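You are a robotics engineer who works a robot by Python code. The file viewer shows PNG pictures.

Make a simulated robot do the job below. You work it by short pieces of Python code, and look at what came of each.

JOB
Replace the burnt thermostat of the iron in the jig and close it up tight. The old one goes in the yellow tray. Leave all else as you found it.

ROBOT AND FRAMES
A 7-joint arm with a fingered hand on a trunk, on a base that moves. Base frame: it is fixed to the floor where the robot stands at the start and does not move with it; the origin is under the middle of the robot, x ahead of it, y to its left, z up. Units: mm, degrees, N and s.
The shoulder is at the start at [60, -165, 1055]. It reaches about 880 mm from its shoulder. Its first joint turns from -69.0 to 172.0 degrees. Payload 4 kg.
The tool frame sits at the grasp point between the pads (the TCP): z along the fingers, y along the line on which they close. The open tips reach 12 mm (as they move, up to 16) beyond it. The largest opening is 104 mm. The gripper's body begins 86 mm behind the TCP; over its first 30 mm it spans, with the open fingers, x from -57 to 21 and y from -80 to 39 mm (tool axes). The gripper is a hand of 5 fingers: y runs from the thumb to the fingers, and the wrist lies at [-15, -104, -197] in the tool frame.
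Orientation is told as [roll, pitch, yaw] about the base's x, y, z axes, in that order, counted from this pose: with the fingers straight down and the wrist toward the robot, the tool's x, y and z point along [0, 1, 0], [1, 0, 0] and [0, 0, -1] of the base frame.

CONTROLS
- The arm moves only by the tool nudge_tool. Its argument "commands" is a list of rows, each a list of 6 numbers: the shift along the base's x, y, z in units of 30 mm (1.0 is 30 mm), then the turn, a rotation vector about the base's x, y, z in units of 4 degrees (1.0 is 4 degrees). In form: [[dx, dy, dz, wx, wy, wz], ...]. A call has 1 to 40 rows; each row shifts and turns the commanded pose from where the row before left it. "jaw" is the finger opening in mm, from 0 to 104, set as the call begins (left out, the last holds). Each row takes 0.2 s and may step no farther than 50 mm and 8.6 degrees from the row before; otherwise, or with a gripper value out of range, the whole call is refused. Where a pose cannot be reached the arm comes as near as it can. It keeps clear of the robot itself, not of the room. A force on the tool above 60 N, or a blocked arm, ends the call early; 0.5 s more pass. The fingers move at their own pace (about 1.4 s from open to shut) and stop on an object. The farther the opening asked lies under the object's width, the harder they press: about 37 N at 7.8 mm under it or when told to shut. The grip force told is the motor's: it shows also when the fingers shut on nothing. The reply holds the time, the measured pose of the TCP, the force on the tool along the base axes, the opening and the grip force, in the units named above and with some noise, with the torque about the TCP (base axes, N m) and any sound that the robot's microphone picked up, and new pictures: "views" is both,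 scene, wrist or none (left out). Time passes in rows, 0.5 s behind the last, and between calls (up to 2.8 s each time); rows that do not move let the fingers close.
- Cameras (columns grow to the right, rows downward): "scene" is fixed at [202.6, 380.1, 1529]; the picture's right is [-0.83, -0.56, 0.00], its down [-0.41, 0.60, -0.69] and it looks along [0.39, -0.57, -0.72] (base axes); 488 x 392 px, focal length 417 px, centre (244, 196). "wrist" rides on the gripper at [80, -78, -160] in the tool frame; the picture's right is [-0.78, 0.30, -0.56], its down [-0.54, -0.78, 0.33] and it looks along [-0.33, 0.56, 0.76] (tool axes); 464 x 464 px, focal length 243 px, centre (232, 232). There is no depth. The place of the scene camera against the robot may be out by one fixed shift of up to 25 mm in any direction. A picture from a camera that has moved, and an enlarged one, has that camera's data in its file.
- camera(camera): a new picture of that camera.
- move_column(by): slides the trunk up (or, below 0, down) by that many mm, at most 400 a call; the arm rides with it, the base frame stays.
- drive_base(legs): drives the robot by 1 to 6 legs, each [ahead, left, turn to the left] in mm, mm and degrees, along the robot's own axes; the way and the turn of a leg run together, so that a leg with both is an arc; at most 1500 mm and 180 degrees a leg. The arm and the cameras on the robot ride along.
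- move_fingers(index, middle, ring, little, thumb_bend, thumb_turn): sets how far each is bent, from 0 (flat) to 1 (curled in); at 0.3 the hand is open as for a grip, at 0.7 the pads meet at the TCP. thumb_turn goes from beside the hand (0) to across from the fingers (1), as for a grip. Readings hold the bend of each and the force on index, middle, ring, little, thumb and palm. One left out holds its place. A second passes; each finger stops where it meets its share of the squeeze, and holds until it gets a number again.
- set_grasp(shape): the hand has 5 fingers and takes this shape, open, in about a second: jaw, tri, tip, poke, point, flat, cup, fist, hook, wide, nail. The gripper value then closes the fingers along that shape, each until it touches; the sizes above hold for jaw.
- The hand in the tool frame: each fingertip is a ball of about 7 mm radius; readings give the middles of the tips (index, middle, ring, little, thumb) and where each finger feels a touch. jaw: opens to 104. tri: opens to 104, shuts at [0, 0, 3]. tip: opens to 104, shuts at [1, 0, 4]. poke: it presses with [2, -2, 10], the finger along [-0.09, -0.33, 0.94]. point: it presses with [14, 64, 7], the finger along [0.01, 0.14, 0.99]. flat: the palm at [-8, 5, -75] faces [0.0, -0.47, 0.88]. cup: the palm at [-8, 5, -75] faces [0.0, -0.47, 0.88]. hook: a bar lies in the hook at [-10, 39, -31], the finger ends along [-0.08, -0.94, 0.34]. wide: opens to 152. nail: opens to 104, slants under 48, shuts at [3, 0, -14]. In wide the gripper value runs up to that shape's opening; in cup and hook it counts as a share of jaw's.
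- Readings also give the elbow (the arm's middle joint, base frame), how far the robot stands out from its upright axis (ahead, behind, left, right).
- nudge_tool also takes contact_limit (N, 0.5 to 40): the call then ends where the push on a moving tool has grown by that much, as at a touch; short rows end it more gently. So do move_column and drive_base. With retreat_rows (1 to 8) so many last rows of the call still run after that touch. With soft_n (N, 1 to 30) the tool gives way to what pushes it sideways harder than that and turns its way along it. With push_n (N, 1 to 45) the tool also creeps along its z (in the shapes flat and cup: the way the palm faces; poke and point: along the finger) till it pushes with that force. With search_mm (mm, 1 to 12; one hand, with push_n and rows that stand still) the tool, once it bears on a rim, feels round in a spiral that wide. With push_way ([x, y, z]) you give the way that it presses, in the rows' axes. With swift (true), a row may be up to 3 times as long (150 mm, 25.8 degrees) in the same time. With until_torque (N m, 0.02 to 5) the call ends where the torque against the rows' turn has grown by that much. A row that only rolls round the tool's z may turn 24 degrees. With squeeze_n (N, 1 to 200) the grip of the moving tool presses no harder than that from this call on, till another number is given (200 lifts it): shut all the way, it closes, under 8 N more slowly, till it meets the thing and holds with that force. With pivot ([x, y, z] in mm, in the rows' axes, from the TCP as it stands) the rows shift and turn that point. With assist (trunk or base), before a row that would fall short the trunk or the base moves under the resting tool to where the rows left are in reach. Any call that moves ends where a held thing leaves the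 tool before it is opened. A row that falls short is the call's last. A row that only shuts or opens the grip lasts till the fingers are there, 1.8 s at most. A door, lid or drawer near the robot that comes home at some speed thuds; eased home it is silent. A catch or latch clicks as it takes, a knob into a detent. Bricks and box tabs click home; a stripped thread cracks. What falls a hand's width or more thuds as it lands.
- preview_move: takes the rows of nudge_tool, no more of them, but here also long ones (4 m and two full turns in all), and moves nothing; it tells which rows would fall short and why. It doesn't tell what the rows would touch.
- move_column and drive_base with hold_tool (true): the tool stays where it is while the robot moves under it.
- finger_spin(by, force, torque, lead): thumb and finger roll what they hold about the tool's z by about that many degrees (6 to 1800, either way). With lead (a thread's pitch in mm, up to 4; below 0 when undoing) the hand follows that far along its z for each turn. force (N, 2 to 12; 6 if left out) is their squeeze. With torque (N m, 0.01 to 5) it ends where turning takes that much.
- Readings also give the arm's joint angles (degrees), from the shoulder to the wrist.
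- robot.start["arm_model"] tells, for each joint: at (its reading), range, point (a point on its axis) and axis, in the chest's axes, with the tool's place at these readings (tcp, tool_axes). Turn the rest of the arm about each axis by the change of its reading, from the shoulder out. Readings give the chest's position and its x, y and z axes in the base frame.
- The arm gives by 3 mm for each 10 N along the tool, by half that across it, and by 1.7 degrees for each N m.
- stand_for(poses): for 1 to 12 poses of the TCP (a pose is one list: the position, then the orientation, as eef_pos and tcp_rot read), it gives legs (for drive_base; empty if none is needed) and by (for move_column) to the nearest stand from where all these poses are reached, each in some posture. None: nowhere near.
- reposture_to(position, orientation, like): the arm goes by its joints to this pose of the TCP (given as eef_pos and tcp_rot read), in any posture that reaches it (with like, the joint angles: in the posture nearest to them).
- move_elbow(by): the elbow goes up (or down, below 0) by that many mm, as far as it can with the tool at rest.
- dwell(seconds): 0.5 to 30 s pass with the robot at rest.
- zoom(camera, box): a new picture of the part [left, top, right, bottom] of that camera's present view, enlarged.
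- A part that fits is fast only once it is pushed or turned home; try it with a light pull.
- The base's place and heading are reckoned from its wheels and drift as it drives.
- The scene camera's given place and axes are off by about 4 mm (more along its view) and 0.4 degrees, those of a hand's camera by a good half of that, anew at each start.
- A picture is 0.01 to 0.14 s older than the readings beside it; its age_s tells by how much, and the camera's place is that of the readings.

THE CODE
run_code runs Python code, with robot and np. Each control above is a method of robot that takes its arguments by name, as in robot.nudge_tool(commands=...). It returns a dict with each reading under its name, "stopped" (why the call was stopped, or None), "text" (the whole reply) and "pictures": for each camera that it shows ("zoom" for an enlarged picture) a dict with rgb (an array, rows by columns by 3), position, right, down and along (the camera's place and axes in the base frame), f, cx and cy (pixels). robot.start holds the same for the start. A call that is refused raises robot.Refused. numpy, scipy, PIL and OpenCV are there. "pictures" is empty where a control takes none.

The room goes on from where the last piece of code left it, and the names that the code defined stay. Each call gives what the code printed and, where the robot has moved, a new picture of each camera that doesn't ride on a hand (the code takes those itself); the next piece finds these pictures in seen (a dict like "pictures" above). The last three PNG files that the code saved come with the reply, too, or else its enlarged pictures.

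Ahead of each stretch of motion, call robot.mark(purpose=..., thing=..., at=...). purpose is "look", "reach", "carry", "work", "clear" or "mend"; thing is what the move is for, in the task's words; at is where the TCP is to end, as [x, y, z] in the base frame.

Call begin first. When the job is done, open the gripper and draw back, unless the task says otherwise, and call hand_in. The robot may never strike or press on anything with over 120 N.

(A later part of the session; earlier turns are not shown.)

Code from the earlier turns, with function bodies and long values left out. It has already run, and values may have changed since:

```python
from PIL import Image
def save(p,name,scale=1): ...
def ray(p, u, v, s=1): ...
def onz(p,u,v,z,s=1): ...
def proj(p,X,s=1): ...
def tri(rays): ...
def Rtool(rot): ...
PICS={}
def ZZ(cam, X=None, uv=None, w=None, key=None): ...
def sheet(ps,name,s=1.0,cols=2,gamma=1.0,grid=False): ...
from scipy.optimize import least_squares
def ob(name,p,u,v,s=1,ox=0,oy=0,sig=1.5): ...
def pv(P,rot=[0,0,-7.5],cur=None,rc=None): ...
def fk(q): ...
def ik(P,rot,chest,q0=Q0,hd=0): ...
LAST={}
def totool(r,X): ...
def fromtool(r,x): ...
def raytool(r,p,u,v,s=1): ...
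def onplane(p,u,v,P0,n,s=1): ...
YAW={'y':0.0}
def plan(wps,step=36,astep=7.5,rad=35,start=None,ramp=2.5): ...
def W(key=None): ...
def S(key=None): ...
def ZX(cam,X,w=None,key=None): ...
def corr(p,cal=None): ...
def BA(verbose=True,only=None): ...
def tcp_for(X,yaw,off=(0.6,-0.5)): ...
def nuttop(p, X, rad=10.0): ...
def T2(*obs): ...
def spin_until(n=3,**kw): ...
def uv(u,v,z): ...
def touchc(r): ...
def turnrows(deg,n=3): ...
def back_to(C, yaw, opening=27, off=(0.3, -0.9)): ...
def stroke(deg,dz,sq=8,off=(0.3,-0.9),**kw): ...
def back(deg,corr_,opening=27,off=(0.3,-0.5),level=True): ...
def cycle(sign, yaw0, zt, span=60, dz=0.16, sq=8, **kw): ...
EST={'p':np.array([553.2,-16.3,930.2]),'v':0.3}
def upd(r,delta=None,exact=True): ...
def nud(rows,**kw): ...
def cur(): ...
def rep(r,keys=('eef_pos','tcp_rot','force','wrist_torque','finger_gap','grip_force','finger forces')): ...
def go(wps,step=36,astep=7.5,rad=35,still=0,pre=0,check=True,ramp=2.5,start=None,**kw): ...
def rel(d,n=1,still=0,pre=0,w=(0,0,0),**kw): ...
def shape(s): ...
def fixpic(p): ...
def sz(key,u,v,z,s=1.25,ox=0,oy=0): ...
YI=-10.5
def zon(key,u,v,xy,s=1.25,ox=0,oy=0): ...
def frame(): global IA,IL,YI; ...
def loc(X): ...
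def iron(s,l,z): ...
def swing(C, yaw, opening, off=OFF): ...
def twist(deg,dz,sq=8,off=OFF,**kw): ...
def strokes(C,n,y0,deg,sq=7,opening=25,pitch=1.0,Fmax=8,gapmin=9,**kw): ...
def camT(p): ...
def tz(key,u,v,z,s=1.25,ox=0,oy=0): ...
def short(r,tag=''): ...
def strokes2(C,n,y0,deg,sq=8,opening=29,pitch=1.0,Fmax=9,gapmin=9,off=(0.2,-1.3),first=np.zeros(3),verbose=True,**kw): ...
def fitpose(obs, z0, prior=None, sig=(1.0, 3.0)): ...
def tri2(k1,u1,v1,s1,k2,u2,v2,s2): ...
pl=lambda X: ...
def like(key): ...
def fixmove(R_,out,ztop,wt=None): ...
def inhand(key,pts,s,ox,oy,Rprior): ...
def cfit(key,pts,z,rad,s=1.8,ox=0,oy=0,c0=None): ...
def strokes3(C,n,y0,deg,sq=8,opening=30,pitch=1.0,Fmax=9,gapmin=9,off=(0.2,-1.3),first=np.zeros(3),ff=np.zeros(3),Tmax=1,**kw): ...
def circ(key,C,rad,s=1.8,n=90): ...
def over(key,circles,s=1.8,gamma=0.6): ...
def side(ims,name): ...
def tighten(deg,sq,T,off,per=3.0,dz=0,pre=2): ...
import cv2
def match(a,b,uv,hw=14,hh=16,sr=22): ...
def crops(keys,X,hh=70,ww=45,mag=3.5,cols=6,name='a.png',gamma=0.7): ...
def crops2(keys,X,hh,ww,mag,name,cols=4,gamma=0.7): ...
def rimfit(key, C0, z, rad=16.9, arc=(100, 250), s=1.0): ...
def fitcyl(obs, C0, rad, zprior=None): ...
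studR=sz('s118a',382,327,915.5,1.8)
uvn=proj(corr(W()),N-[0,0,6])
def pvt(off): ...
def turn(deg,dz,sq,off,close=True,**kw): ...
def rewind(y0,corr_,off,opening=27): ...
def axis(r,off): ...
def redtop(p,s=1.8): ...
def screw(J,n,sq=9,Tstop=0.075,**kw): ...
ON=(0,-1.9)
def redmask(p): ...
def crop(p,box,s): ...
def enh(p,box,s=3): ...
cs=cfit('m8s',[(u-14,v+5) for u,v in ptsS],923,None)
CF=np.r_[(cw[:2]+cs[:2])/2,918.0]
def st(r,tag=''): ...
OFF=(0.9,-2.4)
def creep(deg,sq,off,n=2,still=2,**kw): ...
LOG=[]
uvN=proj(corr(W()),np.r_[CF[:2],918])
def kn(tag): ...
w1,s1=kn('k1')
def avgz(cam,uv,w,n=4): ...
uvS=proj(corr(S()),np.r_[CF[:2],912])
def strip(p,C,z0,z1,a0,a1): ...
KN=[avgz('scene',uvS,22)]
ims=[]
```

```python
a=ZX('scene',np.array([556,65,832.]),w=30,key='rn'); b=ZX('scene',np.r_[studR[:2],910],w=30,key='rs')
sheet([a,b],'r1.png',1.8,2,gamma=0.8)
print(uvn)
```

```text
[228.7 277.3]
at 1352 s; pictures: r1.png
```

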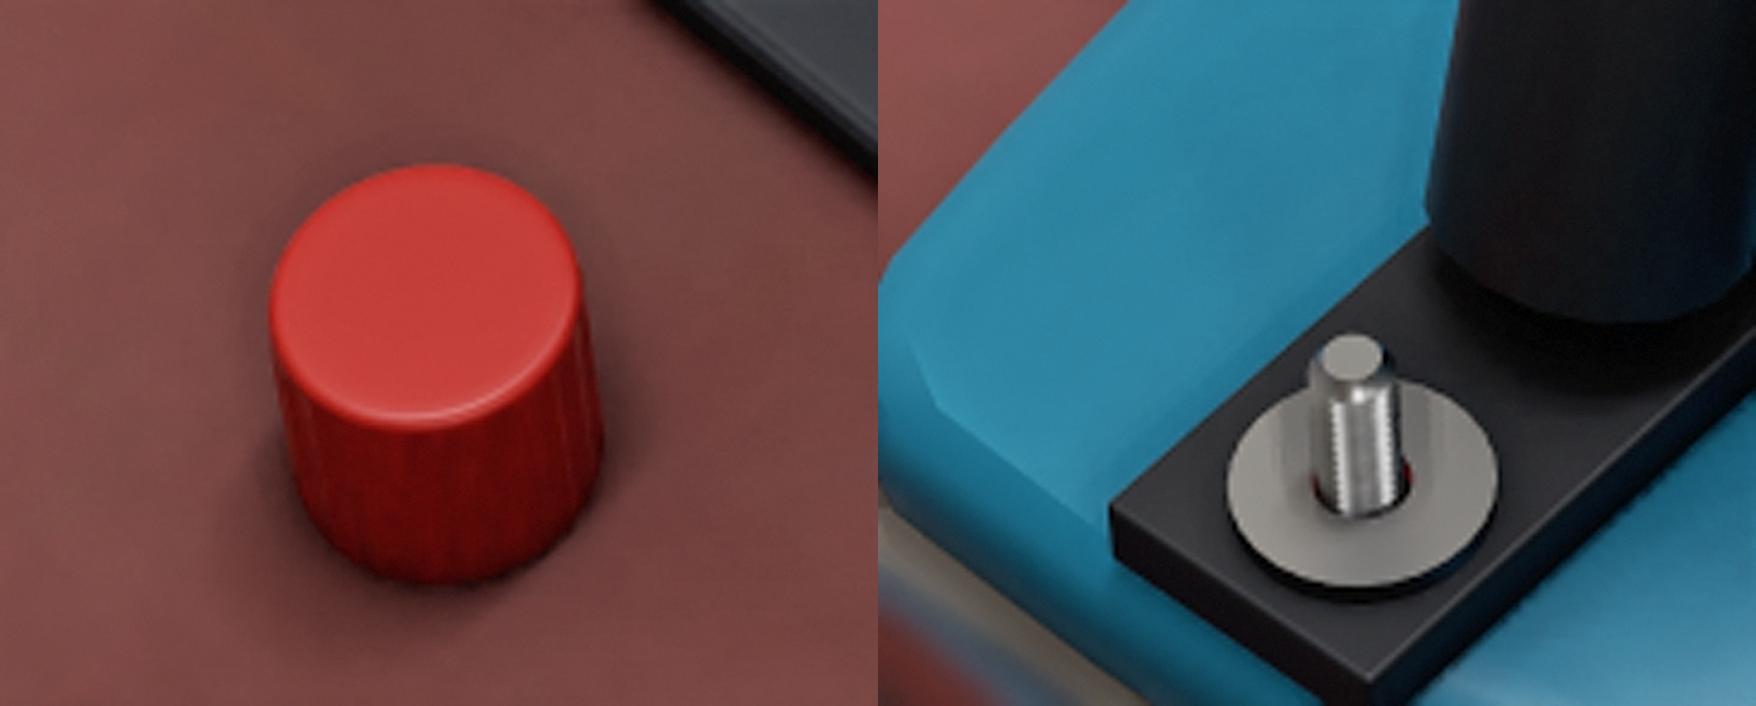

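```python
cn=cfit('rn',[(435,163),(510,178),(565,225),(583,280),(560,350),(490,410),(410,432),(330,415),(280,365),(270,305),(295,238),(360,182)],839,None); print('nut',cn)
sR=sz('rs',1352,357,915.5,1.8,878); print('stud top',sR, 'washer',cfit('rs',[(1228,490),(1245,432),(1300,390),(1420,385),(1480,420),(1498,475),(1470,540),(1400,580),(1330,585),(1265,555)],903.5,None,ox=878))
studR=np.r_[sR[:2],915.5]; studF=np.r_[cs[:2],915.5]; frame(); print(YI)
c=cur(); TN=tcp_for([cn[0],cn[1],837],-171,ON); TS=tcp_for(np.r_[studR[:2],920],-171,ON)
wps=[np.r_[c[:2]+[-2,-4],1000,0,0,-36],np.r_[TN[0],TN[1]-10,1005,0,0,-160],np.r_[TN[:2],866,0,0,-171]]
rows,Q=plan(wps,step=40,astep=8.3,rad=45); print(len(rows)); print(np.round(Q[:,[0,1,2,5]]))
print(robot.preview_move(commands=rows)['text'])
rows2,Q2=plan([wps[0],wps[1],np.r_[TN,0,0,-171],np.r_[TN[:2],960,0,0,-171],np.r_[TS[:2],960,0,0,-171],np.r_[TS,0,0,-171],np.r_[TS,0,0,-237]],step=100,astep=20,rad=1,ramp=1); print(len(rows2))
print(robot.preview_move(commands=rows2)['text'])
```

```text
nut [556.2  65.3  10.5]
stud top [548.4 -16.7 915.5] washer [547.9 -16.3   9. ]
-5.590214323660345
22
[[ 534. -175.  917.  -32.]
 [ 534. -175.  930.  -32.]
 [ 533. -177.  957.  -34.]
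 [ 533. -169.  988.  -40.]
 [ 534. -155.  997.  -48.]
 [ 535. -141. 1001.  -56.]
 [ 537. -126. 1001.  -64.]
 [ 538. -111. 1001.  -72.]
 [ 540.  -96. 1002.  -80.]
 [ 541.  -81. 1002.  -88.]
 [ 543.  -66. 1002.  -96.]
 [ 544.  -50. 1003. -104.]
 [ 546.  -35. 1003. -112.]
 [ 547.  -20. 1003. -120.]
 [ 549.   -5. 1004. -128.]
 [ 550.   10. 1004. -136.]
 [ 551.   25. 1003. -144.]
 [ 553.   39.  997. -152.]
 [ 554.   53.  982. -160.]
 [ 554.   59.  944. -165.]
 [ 554.   62.  906. -168.]
 [ 554.   64.  878. -170.]
 [ 554.   65.  866. -171.]]
every row is in reach
fingertips at the last pose, as now bent (base frame): [[548.0, 54.0, 862.0], [544.0, 72.0, 862.0], [555.0, 90.0, 932.0], [554.0, 102.0, 937.0], [571.0, 68.0, 863.0]]
15
every row is in reach
fingertips at the last pose, as now bent (base frame): [[535.0, -16.0, 917.0], [549.0, -5.0, 917.0], [570.0, -8.0, 987.0], [580.0, -2.0, 992.0], [557.0, -32.0, 918.0]]
at 1352 s; pictures: scene
```

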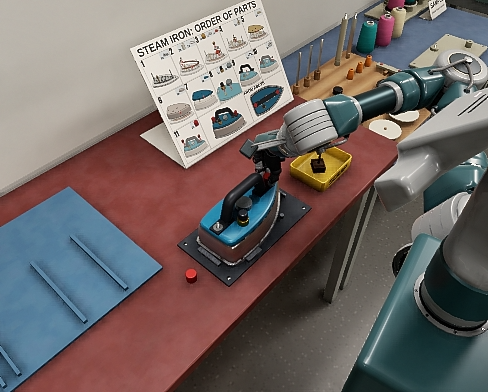

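```python
robot.mark(purpose='clear',thing='front cap nut',at=[533,-177,960])
r=nud([[0]*6]*2,jaw=34); short(r)
assert np.linalg.norm(r['force'])<3
robot.mark(purpose='reach',thing='rear cap nut',at=[float(x) for x in TN])
c=cur(); TN=tcp_for([cn[0]-0.5,cn[1],837],-168,ON)
wps=[np.r_[c[:2]+[-1,-3],1002,0,0,-35],np.r_[TN[0],TN[1]-5,1005,0,0,-160],np.r_[TN[:2],862,0,0,-168]]
r=go(wps,step=40,astep=8.3,rad=45)
b=ZX('wrist',np.array([556,65,835.]),w=80,key='rnw'); a=ZX('scene',np.array([556,65,845.]),w=50,key='rns')
f=like('s0b'); PICS['fdone']=f
sheet([a,b,f],'r2.png',1.8,2,gamma=0.8)
```

```text
1355.0 [535.4, -174.6, 917.8] [0.5, 0.0, -30.9] F [0.1, -0.2, 0.1] T [-0.02, 0.0, 0.0] gap 33.5 ff [0.0, 0.0, 0.1] tc None  
t 1360.5 est [554.1  64.5 862.4] eef_pos=[554.6, 63.8, 863.1] tcp_rot=[-0.5, -0.4, -169.1] force=[0.2, 0.5, 0.0] wrist_torque=[-0.01, 0.01, 0.01] finger_gap=33.4 grip_force=0.0 finger forces=[0.1, 0.0, 0.0, 0.0, 0.0, 0.0]
at 1361 s; pictures: scene, r2.png
```

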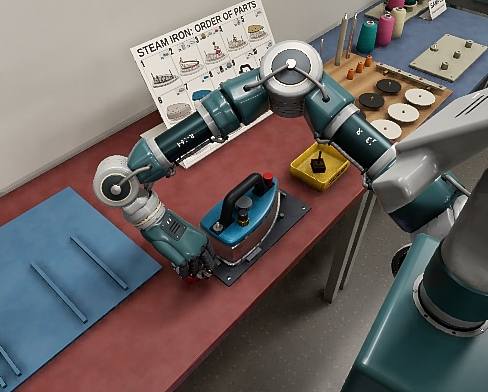

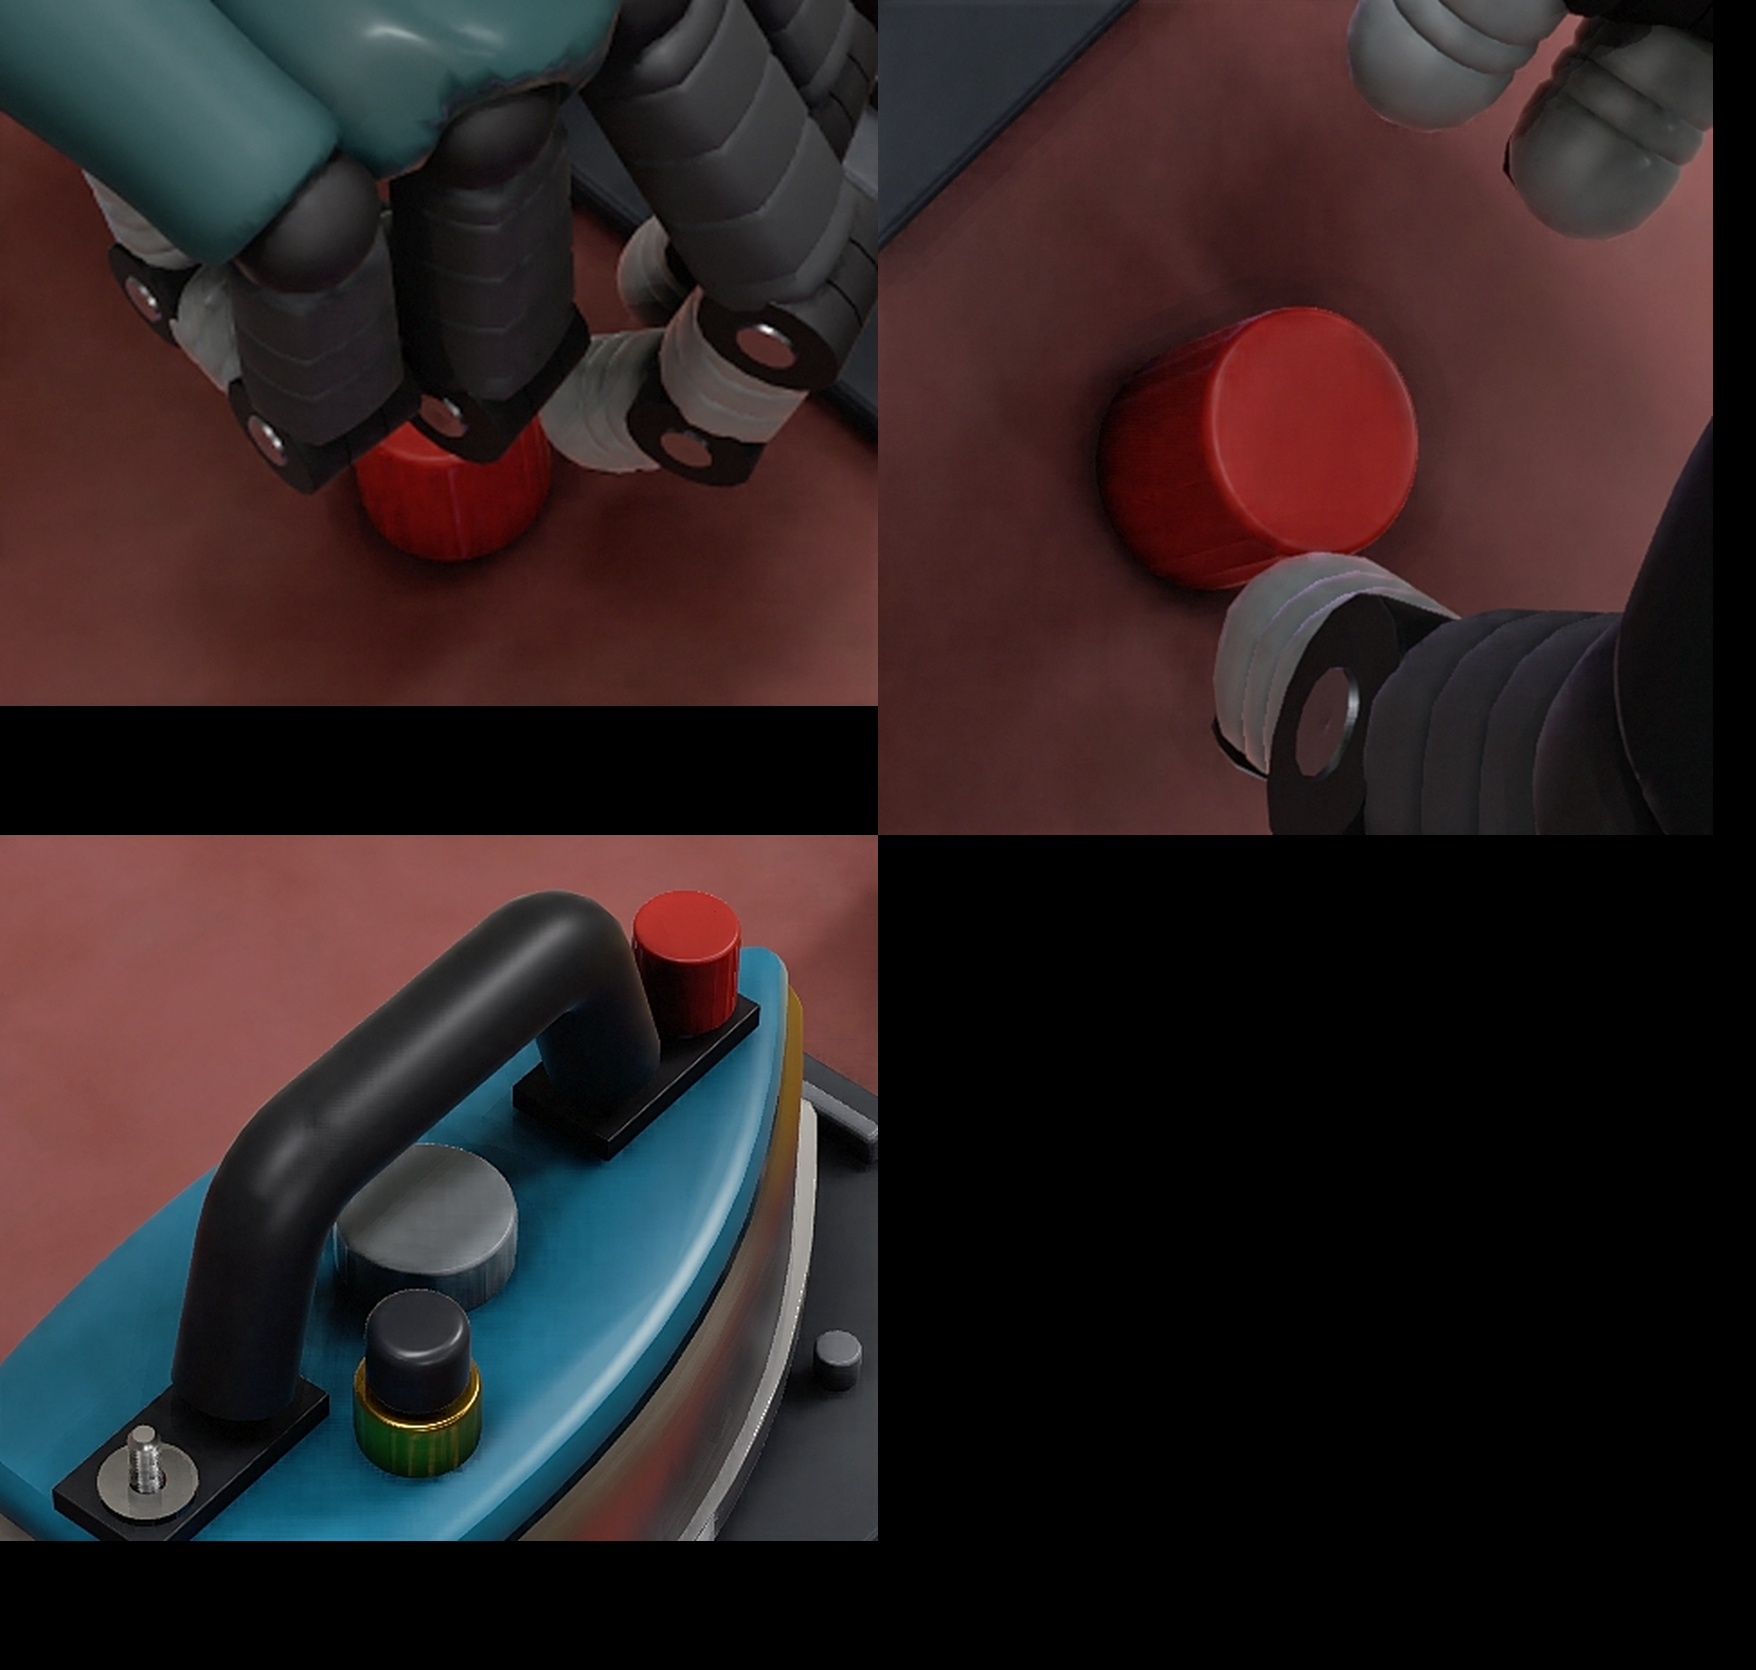

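```python
cw=cfit('rnw',[(1300,307),(1360,327),(1400,372),(1417,430),(1407,490),(1370,540),(1250,535),(1215,485),(1204,425),(1215,365),(1250,322)],839,None,ox=878); print(cw, PICS['rnw']['position'], LAST['r']['eef_pos'])
X=np.r_[(cw[:2]*2+cn[:2])/3,837]
TN=tcp_for(X,-168,ON); print(TN)
assert np.linalg.norm(cw[:2]-cn[:2])<4
r=go([np.r_[TN,0,0,-168]],step=9,ramp=1.5)
b0=ZZ('wrist',uv=uvn,w=70,key='rg0')
assert np.linalg.norm(r['force'])<2
r=nud([[0]*6]*3,jaw=0,squeeze_n=9); st(r)
b1=ZZ('wrist',uv=uvn,w=70,key='rg1')
sheet([b0,b1],'r3.png',1.8,2,gamma=0.7)
```

```text
[558.   65.3  10.3] [ 649.5   -2.6 1021.2] [554.6, 63.8, 863.1]
[555.5  64.9 837. ]
t 1361.9 est [555.4  64.7 836.6] eef_pos=[555.0, 64.1, 835.6] tcp_rot=[0.1, 0.1, -167.9] force=[0.3, -0.1, 0.2] wrist_torque=[-0.03, 0.0, -0.03] finger_gap=33.4 grip_force=0.0 finger forces=[0.1, 0.1, 0.1, 0.0, 0.0, 0.0]
 1363.6 [555.1, 64.0, 835.6] -167.8 F [0.2, -0.4, 0.2] T [0.0, 0.04, -0.02] gap 12.6 ff [2.8, 2.9, 5.6] 
    tips [[9.1, 10.8, 3.4], [-8.9, 14.1, 4.4], [-0.1, -15.4, 2.8]] tc [[4.5, 8.4, 3.7], [-4.9, 10.3, 3.5], [0.3, -8.6, 2.3]]
at 1364 s; pictures: scene, r3.png
```

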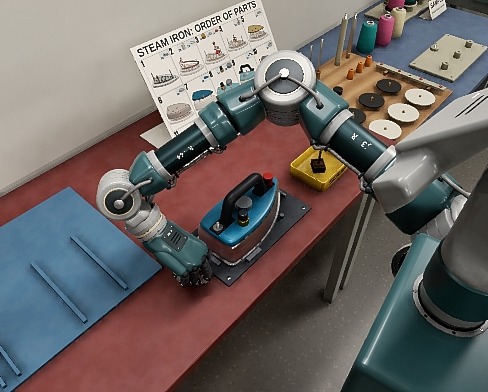

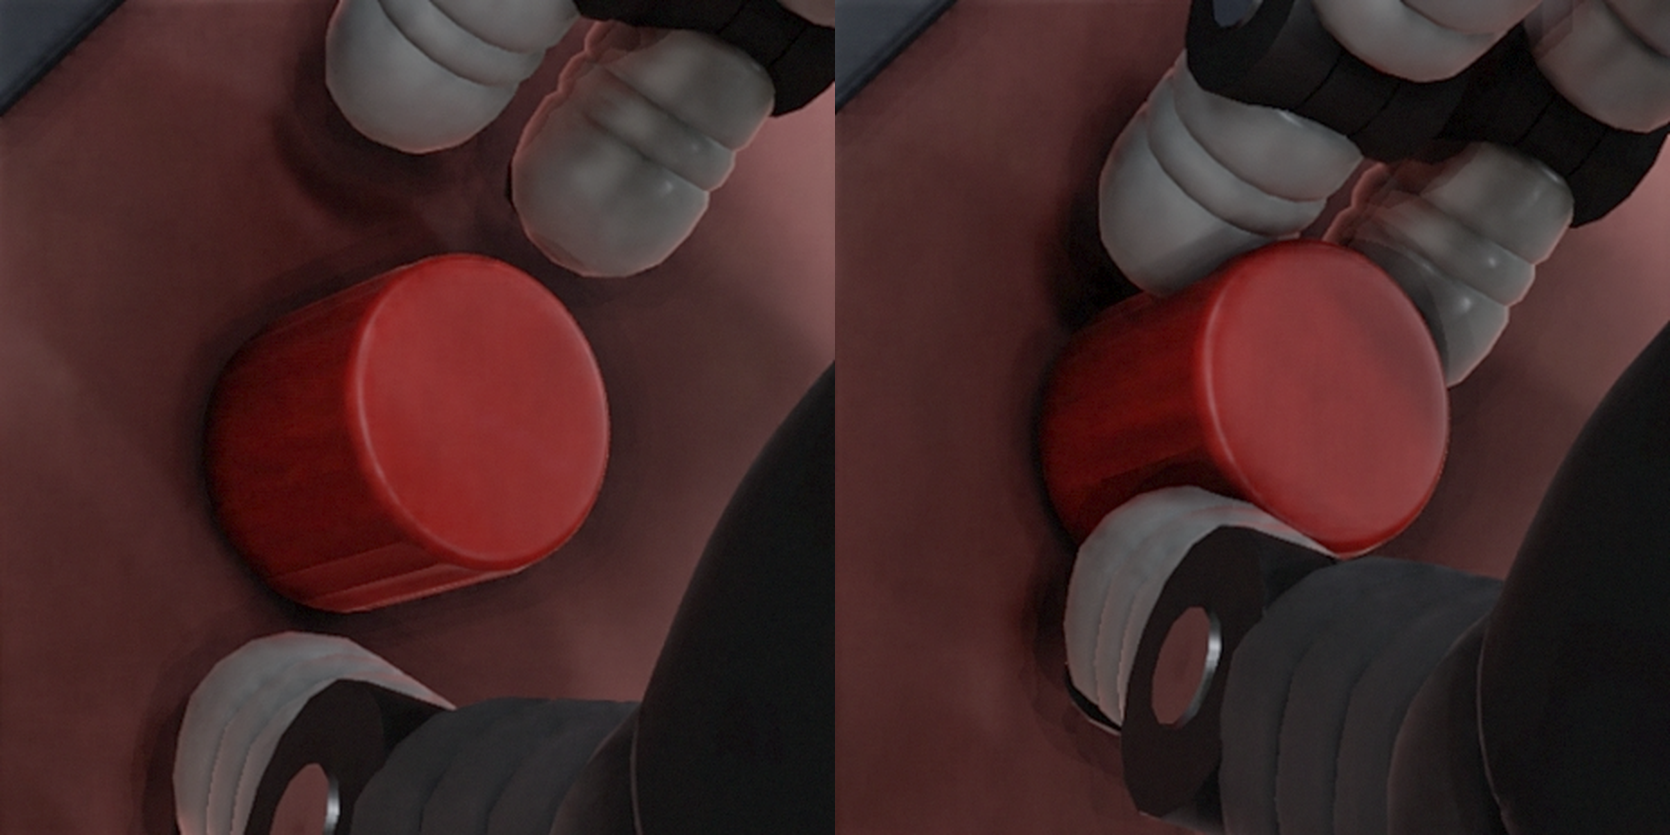

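```python
XS=np.array([549.6,-16.7,937.5]); TS=tcp_for(XS,-168,(0.3,-1.0))
robot.mark(purpose='carry',thing='rear cap nut',at=[float(x) for x in np.r_[TS[:2],924]])
c=cur()
r=go([np.r_[c[:2]+[0,-3],952,0,0,-168],np.r_[TS[:2],952,0,0,-168],np.r_[TS,0,0,-168]],step=26,rad=[35,12],still=1); st(r)
b=ZZ('wrist',uv=np.array(uvn)+[-8,6],w=80,key='rh1'); a=ZX('scene',np.r_[studR[:2],918],w=40,key='rh1s')
sheet([a,b],'r4.png',1.8,2,gamma=0.7)
```

```text
t 1366.7 est [548.5 -17.3 937.8] eef_pos=[548.5, -18.4, 938.2] tcp_rot=[-0.1, 0.1, -168.2] force=[1.1, 0.6, -0.3] wrist_torque=[-0.02, -0.01, 0.0] finger_gap=11.2 grip_force=6.9 finger forces=[3.6, 3.2, 0.0, 0.1, 5.9, 0.1]
   > touch: [[4.1, 7.3, 3.7], [-5.8, 10.2, 4.1], -, -, [-1.2, -10.0, 2.7]]
 1366.7 [548.5, -18.4, 938.2] -168.2 F [1.1, 0.6, -0.3] T [-0.02, -0.01, 0.0] gap 11.2 ff [3.6, 3.2, 5.9] 
    tips [[7.9, 11.6, 4.2], [-8.4, 13.2, 4.3], [-1.2, -15.2, 3.1]] tc [[4.1, 7.3, 3.7], [-5.8, 10.2, 4.1], [-1.2, -10.0, 2.7]]
at 1367 s; pictures: scene, r4.png
```

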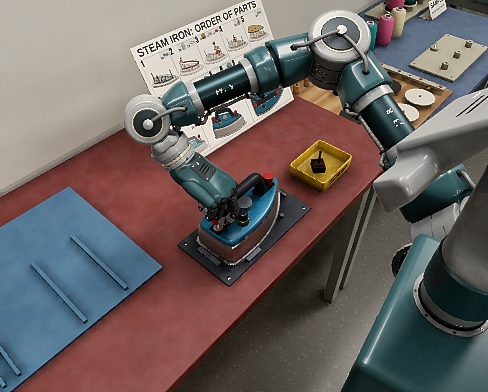

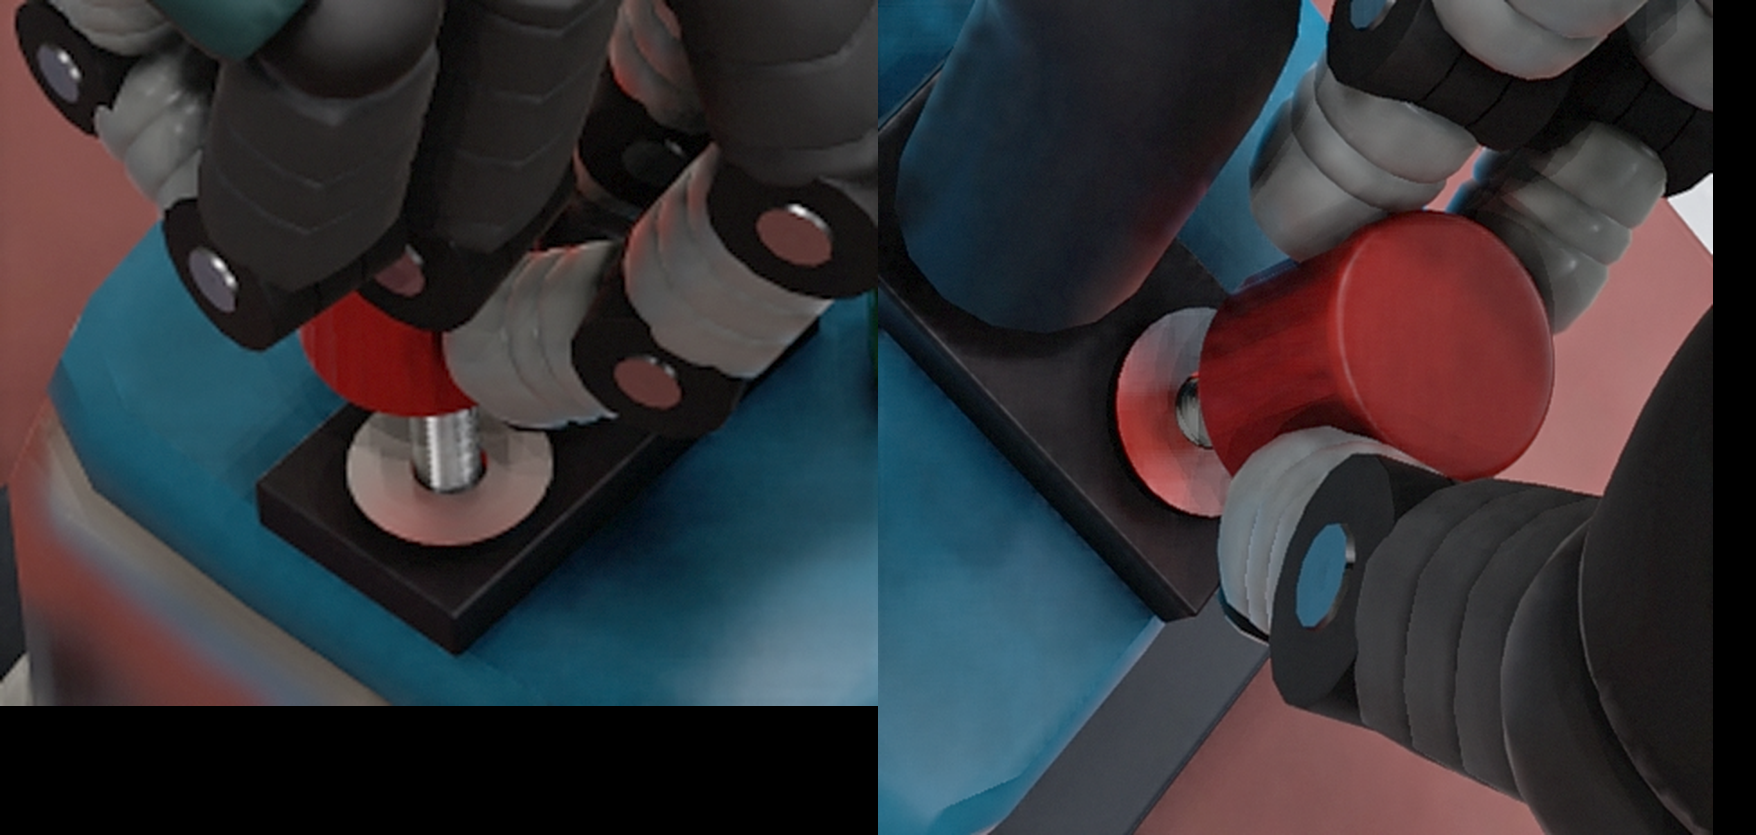

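```python
topW=[(1425,211),(1485,230),(1533,285),(1553,350),(1543,415),(1505,468),(1362,235),(1332,285),(1328,340),(1345,392)]
botW=[(1228,300),(1205,335),(1199,385),(1208,435),(1228,470)]
wasW=[(1195,307),(1150,325),(1123,365),(1117,410),(1130,462),(1165,500),(1210,517)]
botS=[(301,335),(315,372),(350,402),(410,416),(465,407)]
wasS=[(347,468),(360,428),(365,512),(410,540),(455,544),(510,525),(545,492),(552,462),(535,428)]
ww=cfit('rh1',wasW,903.5,9.0,ox=878,c0=[549,-16]); ws=cfit('rh1s',wasS,903.5,9.0); print('washer W',ww,'S',ws, 'stud-washer (scene)',studR[:2]-[547.9,-16.3])
for zb in (919,920,921,922,923):
    bw=cfit('rh1',botW,zb+0.3,10.3,ox=878,c0=[549,-16]); tw=cfit('rh1',topW,zb+18.7,10.3,ox=878); bs=cfit('rh1s',botS,zb+0.3,10.4,c0=[549,-16])
    print(zb,'bottom-washer W',bw[:2]-ww[:2],'top-washer W',tw[:2]-ww[:2],'bottom-washer S',bs[:2]-ws[:2],bw[2],tw[2],bs[2])
```

```text
washer W [548.1 -15.6   0.1] S [548.1 -16.3   0.2] stud-washer (scene) [ 0.5 -0.4]
919 bottom-washer W [0.5 1. ] top-washer W [-0.6  1.4] bottom-washer S [ 3.1 -1.3] 0.0750012918150204 0.23785230969397542 0.05876110980556689
920 bottom-washer W [1.  0.7] top-washer W [0. 1.] bottom-washer S [ 2.6 -0.7] 0.07873797771965872 0.19143094773185967 0.06199133610368957
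921 bottom-washer W [1.5 0.3] top-washer W [0.6 0.6] bottom-washer S [ 2. -0.] 0.08279269694425312 0.1571781808928003 0.06522873279818951
922 bottom-washer W [ 2. -0.] top-washer W [1.3 0.2] bottom-washer S [1.5 0.6] 0.08710098821550862 0.14399227962822062 0.0684702578849468
923 bottom-washer W [ 2.5 -0.3] top-washer W [ 1.9 -0.2] bottom-washer S [0.9 1.2] 0.0916083017181921 0.15720546983209716 0.07171342637039005
at 1367 s; pictures: none, as the robot has not moved
```

```python
rows=[[-0.8/30,-0.15/30,-1.5/30,0,0,0],[-0.5/30,-0.1/30,-1.5/30,0,0,0]]+[[0,0,-1.6/30,0,0,0]]*8
r=nud(rows,contact_limit=2); st(r); print(EST['p'])
b=ZZ('wrist',uv=np.array(uvn)+[-8,6],w=80,key='rh2'); a=ZX('scene',np.r_[studR[:2],918],w=40,key='rh2s')
sheet([a,b],'r5.png',1.8,2,gamma=0.7)
```

```text
1368.7 [547.5, -16.4, 928.6] -168.2 F [-0.3, 0.0, 0.4] T [-0.03, 0.03, 0.02] gap 7.1 ff [2.4, 3.7, 5.2] 
    tips [[8.5, 7.5, 4.3], [-8.4, 11.3, 4.3], [-0.1, -12.5, 3.3]] tc [[7.2, 5.7, 3.8], [-6.0, 9.2, 8.7], [-0.8, -9.1, 3.2]] stopped in row 8: the force on the tool changed by as much as was asked; the commanded pose now lies on the row's line, as far along as the tool got 
[547.5 -16.4 928.6]
at 1369 s; pictures: scene, r5.png
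```

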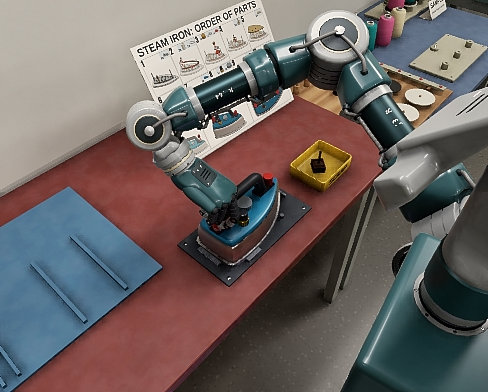

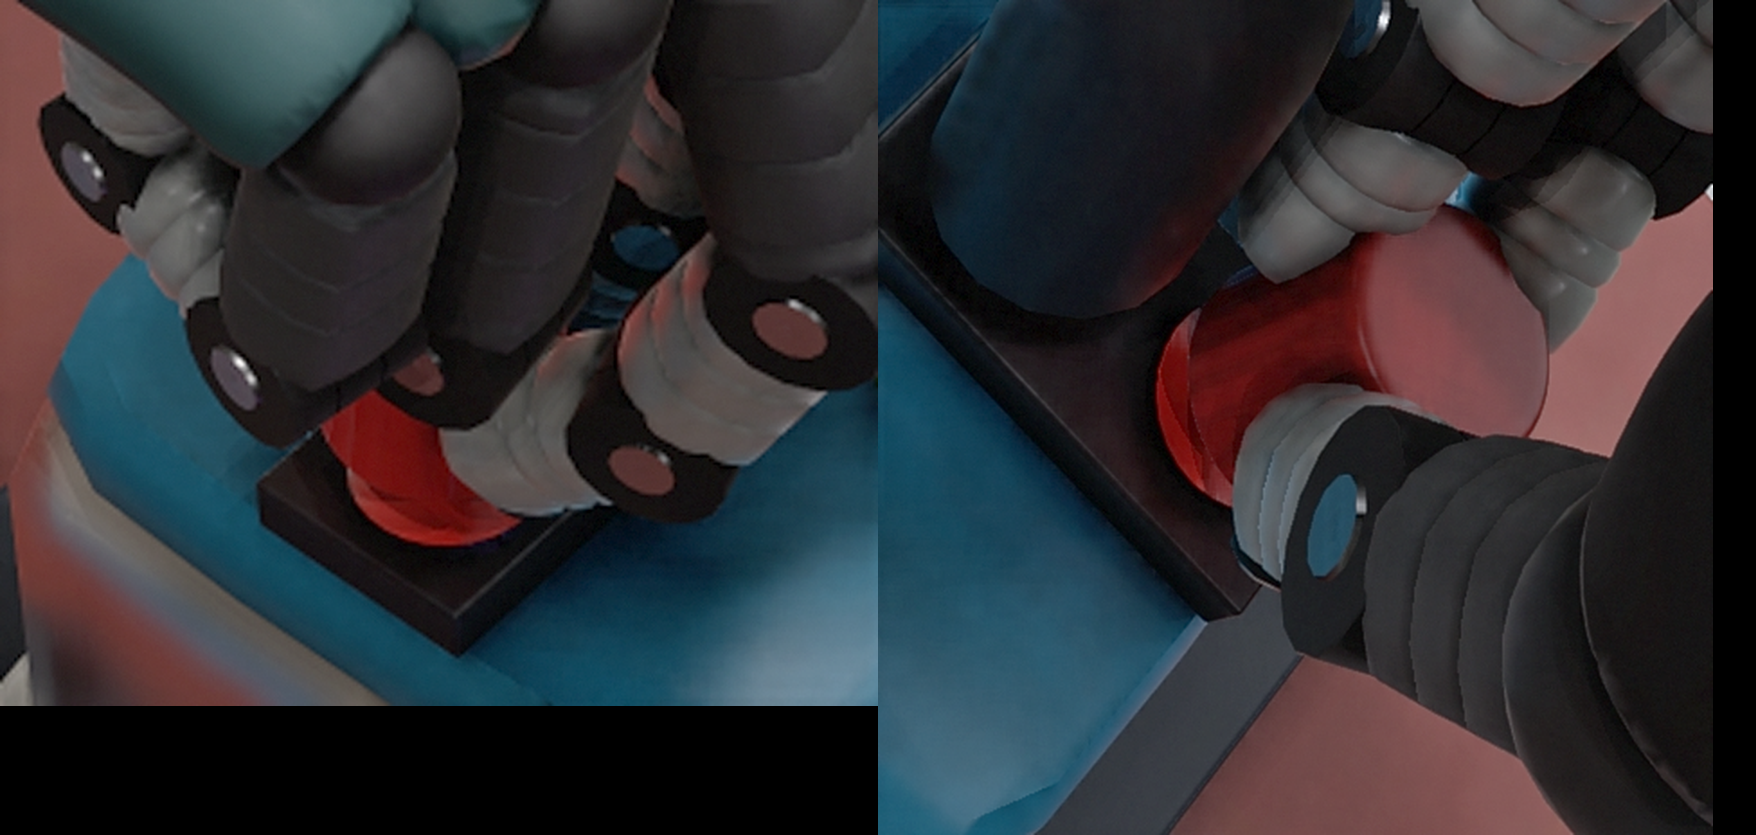

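```python
b=avgz('wrist',np.array(uvn)+[-5,3],50,3); b['rgb']=b['rgb'].astype('uint8'); PICS['rh3']=b
a=avgz('scene',proj(corr(S()),np.r_[studR[:2],915]),20,3); a['rgb']=a['rgb'].astype('uint8'); PICS['rh3s']=a
sheet([a,b],'r6.png',1.8,2,gamma=0.55)
```

```text
at 1369 s; pictures: r6.png
```

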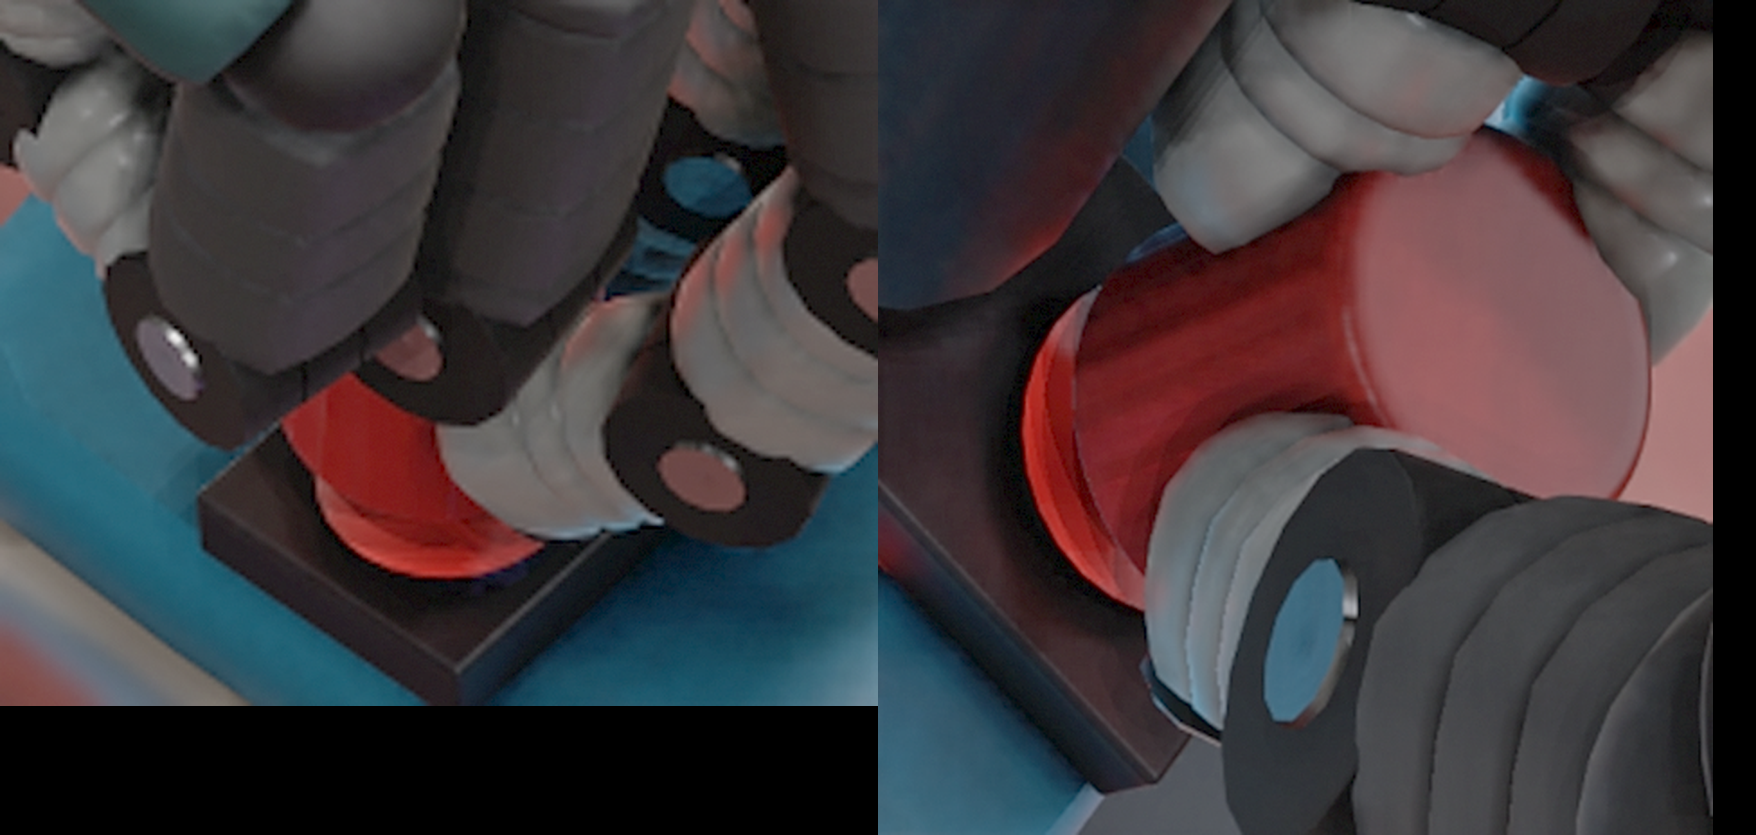

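```python
def ray(key,u,v,s=1.8,ox=0):
    p=corr(PICS[key]); x=((u-ox)/s-p['cx'])/p['f']; y=(v/s-p['cy'])/p['f']
    d=np.array(p['along'])+x*np.array(p['right'])+y*np.array(p['down']); return np.array(p['position'],float),d/np.linalg.norm(d)
def nutfit(sets,x0,shift={}):
    def res(x):
        n=np.array([x[3],x[4],1.]); n/=np.linalg.norm(n); o=[]
        for key,ox,pts,h,rad in sets:
            c=x[:3]+n*h
            for u,v in pts:
                P,d=ray(key,u,v,ox=ox); P=P+shift.get(key,0); t=((c-P)@n)/(d@n); o.append(np.linalg.norm(P+t*d-c)-rad)
        return o
    s_=least_squares(res,x0); return s_.x,np.sqrt(np.mean(s_.fun**2))
wW=cfit('rh3',[(1085,295),(1045,335),(1024,400),(1028,470),(1060,540),(1100,585),(1140,608)],903.5,9.0,ox=878,c0=[548,-16]); wS=cfit('rh3s',[(316,485),(330,530),(380,568),(440,579),(500,568),(540,545)],903.5,9.0,c0=[548,-16]); print(wW,wS)
sets=[('rh3',878,[(1345,230),(1340,300),(1355,365),(1385,420),(1620,495),(1645,440),(1651,370),(1640,305),(1490,128)],18.7,10.3),('rh3',878,[(1100,287),(1080,335),(1074,400),(1090,480),(1120,545),(1143,572)],0.3,10.3),('rh3s',0,[(285,425),(305,462),(335,490),(400,515),(470,515)],0.3,10.3)]
x,e=nutfit(sets,[548,-16,912,0,0],{'rh3':np.r_[wS[:2]-wW[:2],0]}); print(np.round(x,2),e,'tilt deg',np.degrees(np.arctan(x[3:])))
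sets0=[('rh1',878,topW,18.7,10.3),('rh1',878,botW,0.3,10.3),('rh1s',0,botS,0.3,10.3)]
x0_,e=nutfit(sets0,[548,-16,922,0,0],{'rh1':np.r_[ws[:2]-ww[:2],0]}); print(np.round(x0_,2),e,'tilt deg',np.degrees(np.arctan(x0_[3:])))
```

```text
Traceback (most recent call last):
  File "code147", line 2, in cfit
    P=np.array([sz(key,u,v,z,s,ox,oy)[:2] for u,v in pts])
                ~~^^^^^^^^^^^^^^^^^^^
  File "code44", line 2, in sz
    def sz(key,u,v,z,s=1.25,ox=0,oy=0): return onz(corr(PICS[key]),u-ox,v-oy,z,s)
                                               ~~~^^^^^^^^^^^^^^^^^^^^^^^^^^^^^^^
  File "code5", line 11, in onz
    o,d=ray(p,u,v,s); return o+d*(z-o[2])/d[2]
        ~~~^^^^^^^^^
  File "code233", line 2, in ray
    p=corr(PICS[key]); x=((u-ox)/s-p['cx'])/p['f']; y=(v/s-p['cy'])/p['f']
           ~~~~^^^^^
TypeError: unhashable type: 'dict'
at 1369 s; pictures: none, as the robot has not moved
```

```python
import linecache
src=''.join(linecache.getlines('code5')); i=src.index('def ray'); j=src.index('def ',i+5); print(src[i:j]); exec(src[i:j])
def nutfit(sets,x0,shift={}):
    def res(x):
        n=np.array([x[3],x[4],1.]); n/=np.linalg.norm(n); o=[]
        for key,ox,pts,h,rad in sets:
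            c=x[:3]+n*h
            for u,v in pts:
                P,d=ray(corr(PICS[key]),u-ox,v,1.8); P=P+shift.get(key,0); t=((c-P)@n)/(d@n); o.append(np.linalg.norm(P+t*d-c)-rad)
        return o
    s_=least_squares(res,x0); return s_.x,np.sqrt(np.mean(s_.fun**2))
wW=cfit('rh3',[(1085,295),(1045,335),(1024,400),(1028,470),(1060,540),(1100,585),(1140,608)],903.5,9.0,ox=878,c0=[548,-16]); wS=cfit('rh3s',[(316,485),(330,530),(380,568),(440,579),(500,568),(540,545)],903.5,9.0,c0=[548,-16]); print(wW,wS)
sets=[('rh3',878,[(1345,230),(1340,300),(1355,365),(1385,420),(1620,495),(1645,440),(1651,370),(1640,305),(1490,128)],18.7,10.3),('rh3',878,[(1100,287),(1080,335),(1074,400),(1090,480),(1120,545),(1143,572)],0.3,10.3),('rh3s',0,[(285,425),(305,462),(335,490),(400,515),(470,515)],0.3,10.3)]
x,e=nutfit(sets,[548,-16,912,0,0],{'rh3':np.r_[wS[:2]-wW[:2],0]}); print(np.round(x,2),e,'tilt deg',np.degrees(np.arctan(x[3:])))
sets0=[('rh1',878,topW,18.7,10.3),('rh1',878,botW,0.3,10.3),('rh1s',0,botS,0.3,10.3)]
x0_,e=nutfit(sets0,[548,-16,922,0,0],{'rh1':np.r_[ws[:2]-ww[:2],0]}); print(np.round(x0_,2),e,'tilt deg',np.degrees(np.arctan(x0_[3:])))
```

```text
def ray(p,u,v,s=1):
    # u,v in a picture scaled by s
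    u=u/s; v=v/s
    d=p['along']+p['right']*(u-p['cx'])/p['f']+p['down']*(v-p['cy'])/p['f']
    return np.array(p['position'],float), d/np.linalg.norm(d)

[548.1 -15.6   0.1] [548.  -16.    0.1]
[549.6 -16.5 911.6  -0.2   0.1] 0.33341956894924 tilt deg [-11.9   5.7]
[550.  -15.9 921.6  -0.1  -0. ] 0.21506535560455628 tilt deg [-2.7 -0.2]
at 1369 s; pictures: none, as the robot has not moved
```

```python
print(PICS['rh1']['position'],PICS['rh2']['position'],PICS['rh3']['position'])
robot.mark(purpose='mend',thing='rear cap nut',at=[549,-17.7,924])
r=nud([[0.85/30,-0.7/30,0,0,0,0],[0.85/30,-0.7/30,0,0,0,0],[0]*6]); st(r)
def lk(tag):
    b=avgz('wrist',np.array(uvn)+[-5,3],50,2); b['rgb']=b['rgb'].astype('uint8'); PICS[tag]=b
    a=avgz('scene',proj(corr(S()),np.r_[studR[:2],915]),20,2); a['rgb']=a['rgb'].astype('uint8'); PICS[tag+'s']=a
    sheet([a,b],tag+'.png',1.8,2,gamma=0.55); print(b['position'])
lk('rh4')
```

```text
[ 642.   -81.4 1099.3] [ 640.4  -80.  1088.7] [ 640.4  -80.  1088.7]
 1369.8 [549.0, -17.4, 929.9] -168.2 F [0.6, 6.9, 1.5] T [0.35, -0.04, -0.07] gap 7.1 ff [0.2, 0.0, 0.0] 
    tips [[9.7, 8.1, 3.6], [-10.4, 12.8, 4.9], [-1.1, -9.7, 1.9]] tc None  
[ 643.2  -81.7 1089.6]
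at 1370 s; pictures: scene, rh4.png
```

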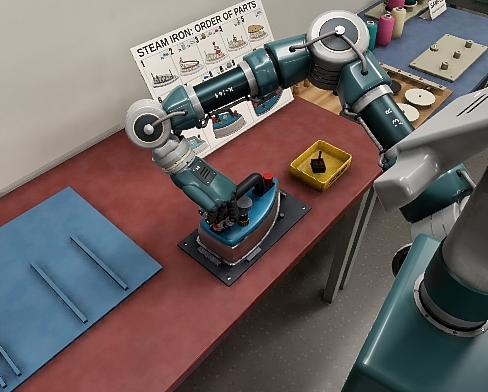

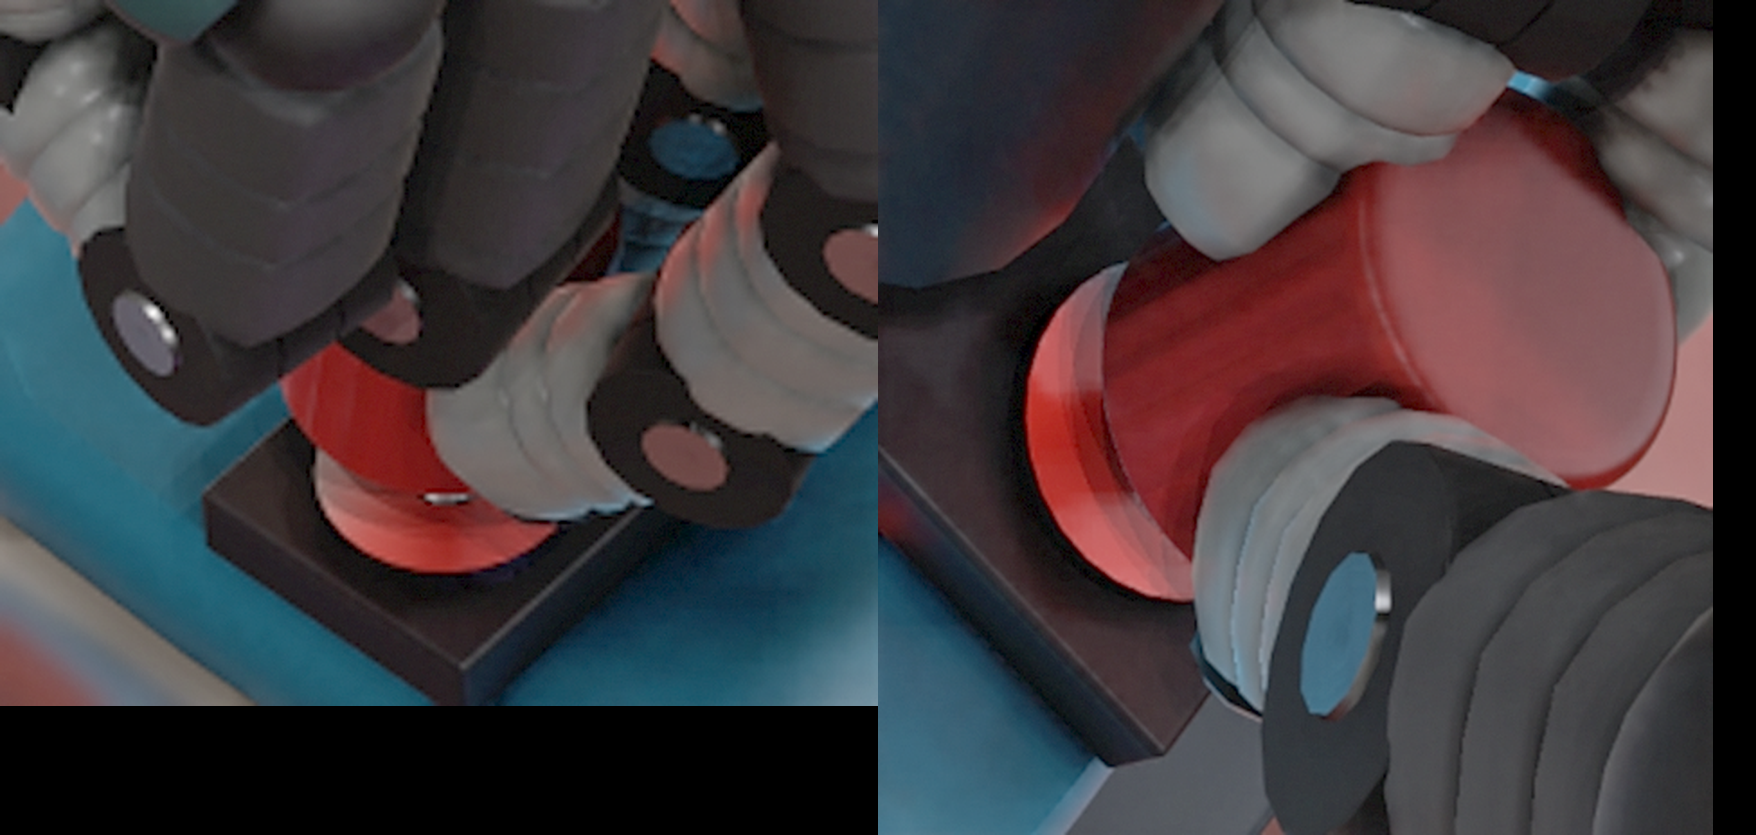

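```python
ps=[ZZ('wrist',uv=np.array(uvn)+[-5,3],w=60) for i in range(4)]
sheet(ps,'r7.png',1.5,2,gamma=0.55)
r=robot.dwell(seconds=0.5); st(r); print(r['text'])
```

```text
1370.3 [549.1, -17.3, 930.2] -168.4 F [0.0, 3.1, 1.3] T [-0.05, -0.02, 0.01] gap 5.9 ff [4.4, 0.1, 0.0] 
    tips [[10.0, 7.3, 4.4], [-8.8, 13.2, 5.1], [-1.8, -9.2, 1.5]] tc [[13.8, 8.3, 10.5], None, None]  
time: 1370.3
eef_pos: [549.1, -17.3, 930.2]
tcp_rot: [-0.3, 0.3, -168.4]
force: [0.0, 3.1, 1.3]
mean force: [-0.64, 4.25, 1.24]
wrist_torque: [-0.05, -0.02, 0.01]
finger_gap: 5.9
grip_force: 8.8
shape: tri
bend: [0.69, 0.65, 1.0, 1.0, 0.67, 1.0]
finger forces: [4.4, 0.1, 0.0, 0.0, 0.0, 0.0]
fingertips: [[10.0, 7.3, 4.4], [-8.8, 13.2, 5.1], [-24.9, -4.6, -66.4], [-37.6, -4.3, -70.1], [-1.8, -9.2, 1.5]]
touch: [[13.8, 8.3, 10.5], -, -, -, -]
joint angles: [118.2, 26.1, -118.7, 90.8, -39.2, 102.7, 43.0]
elbow: [453.8, -226.4, 1199.4]
trunk travel left (down, up): [-555.0, 355.0]
robot x, y, heading: [112.3, 68.0, 0.1]
stands out: [600.0, 240.0, 240.0, 378.0]
chest position: [112.4, 69.5, 1059.5]
chest axes: [[1.0, 0.0024, -0.0025], [-0.0024, 1.0, 0.001], [0.0025, -0.001, 1.0]]
at 1370 s; pictures: scene, r7.png
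```

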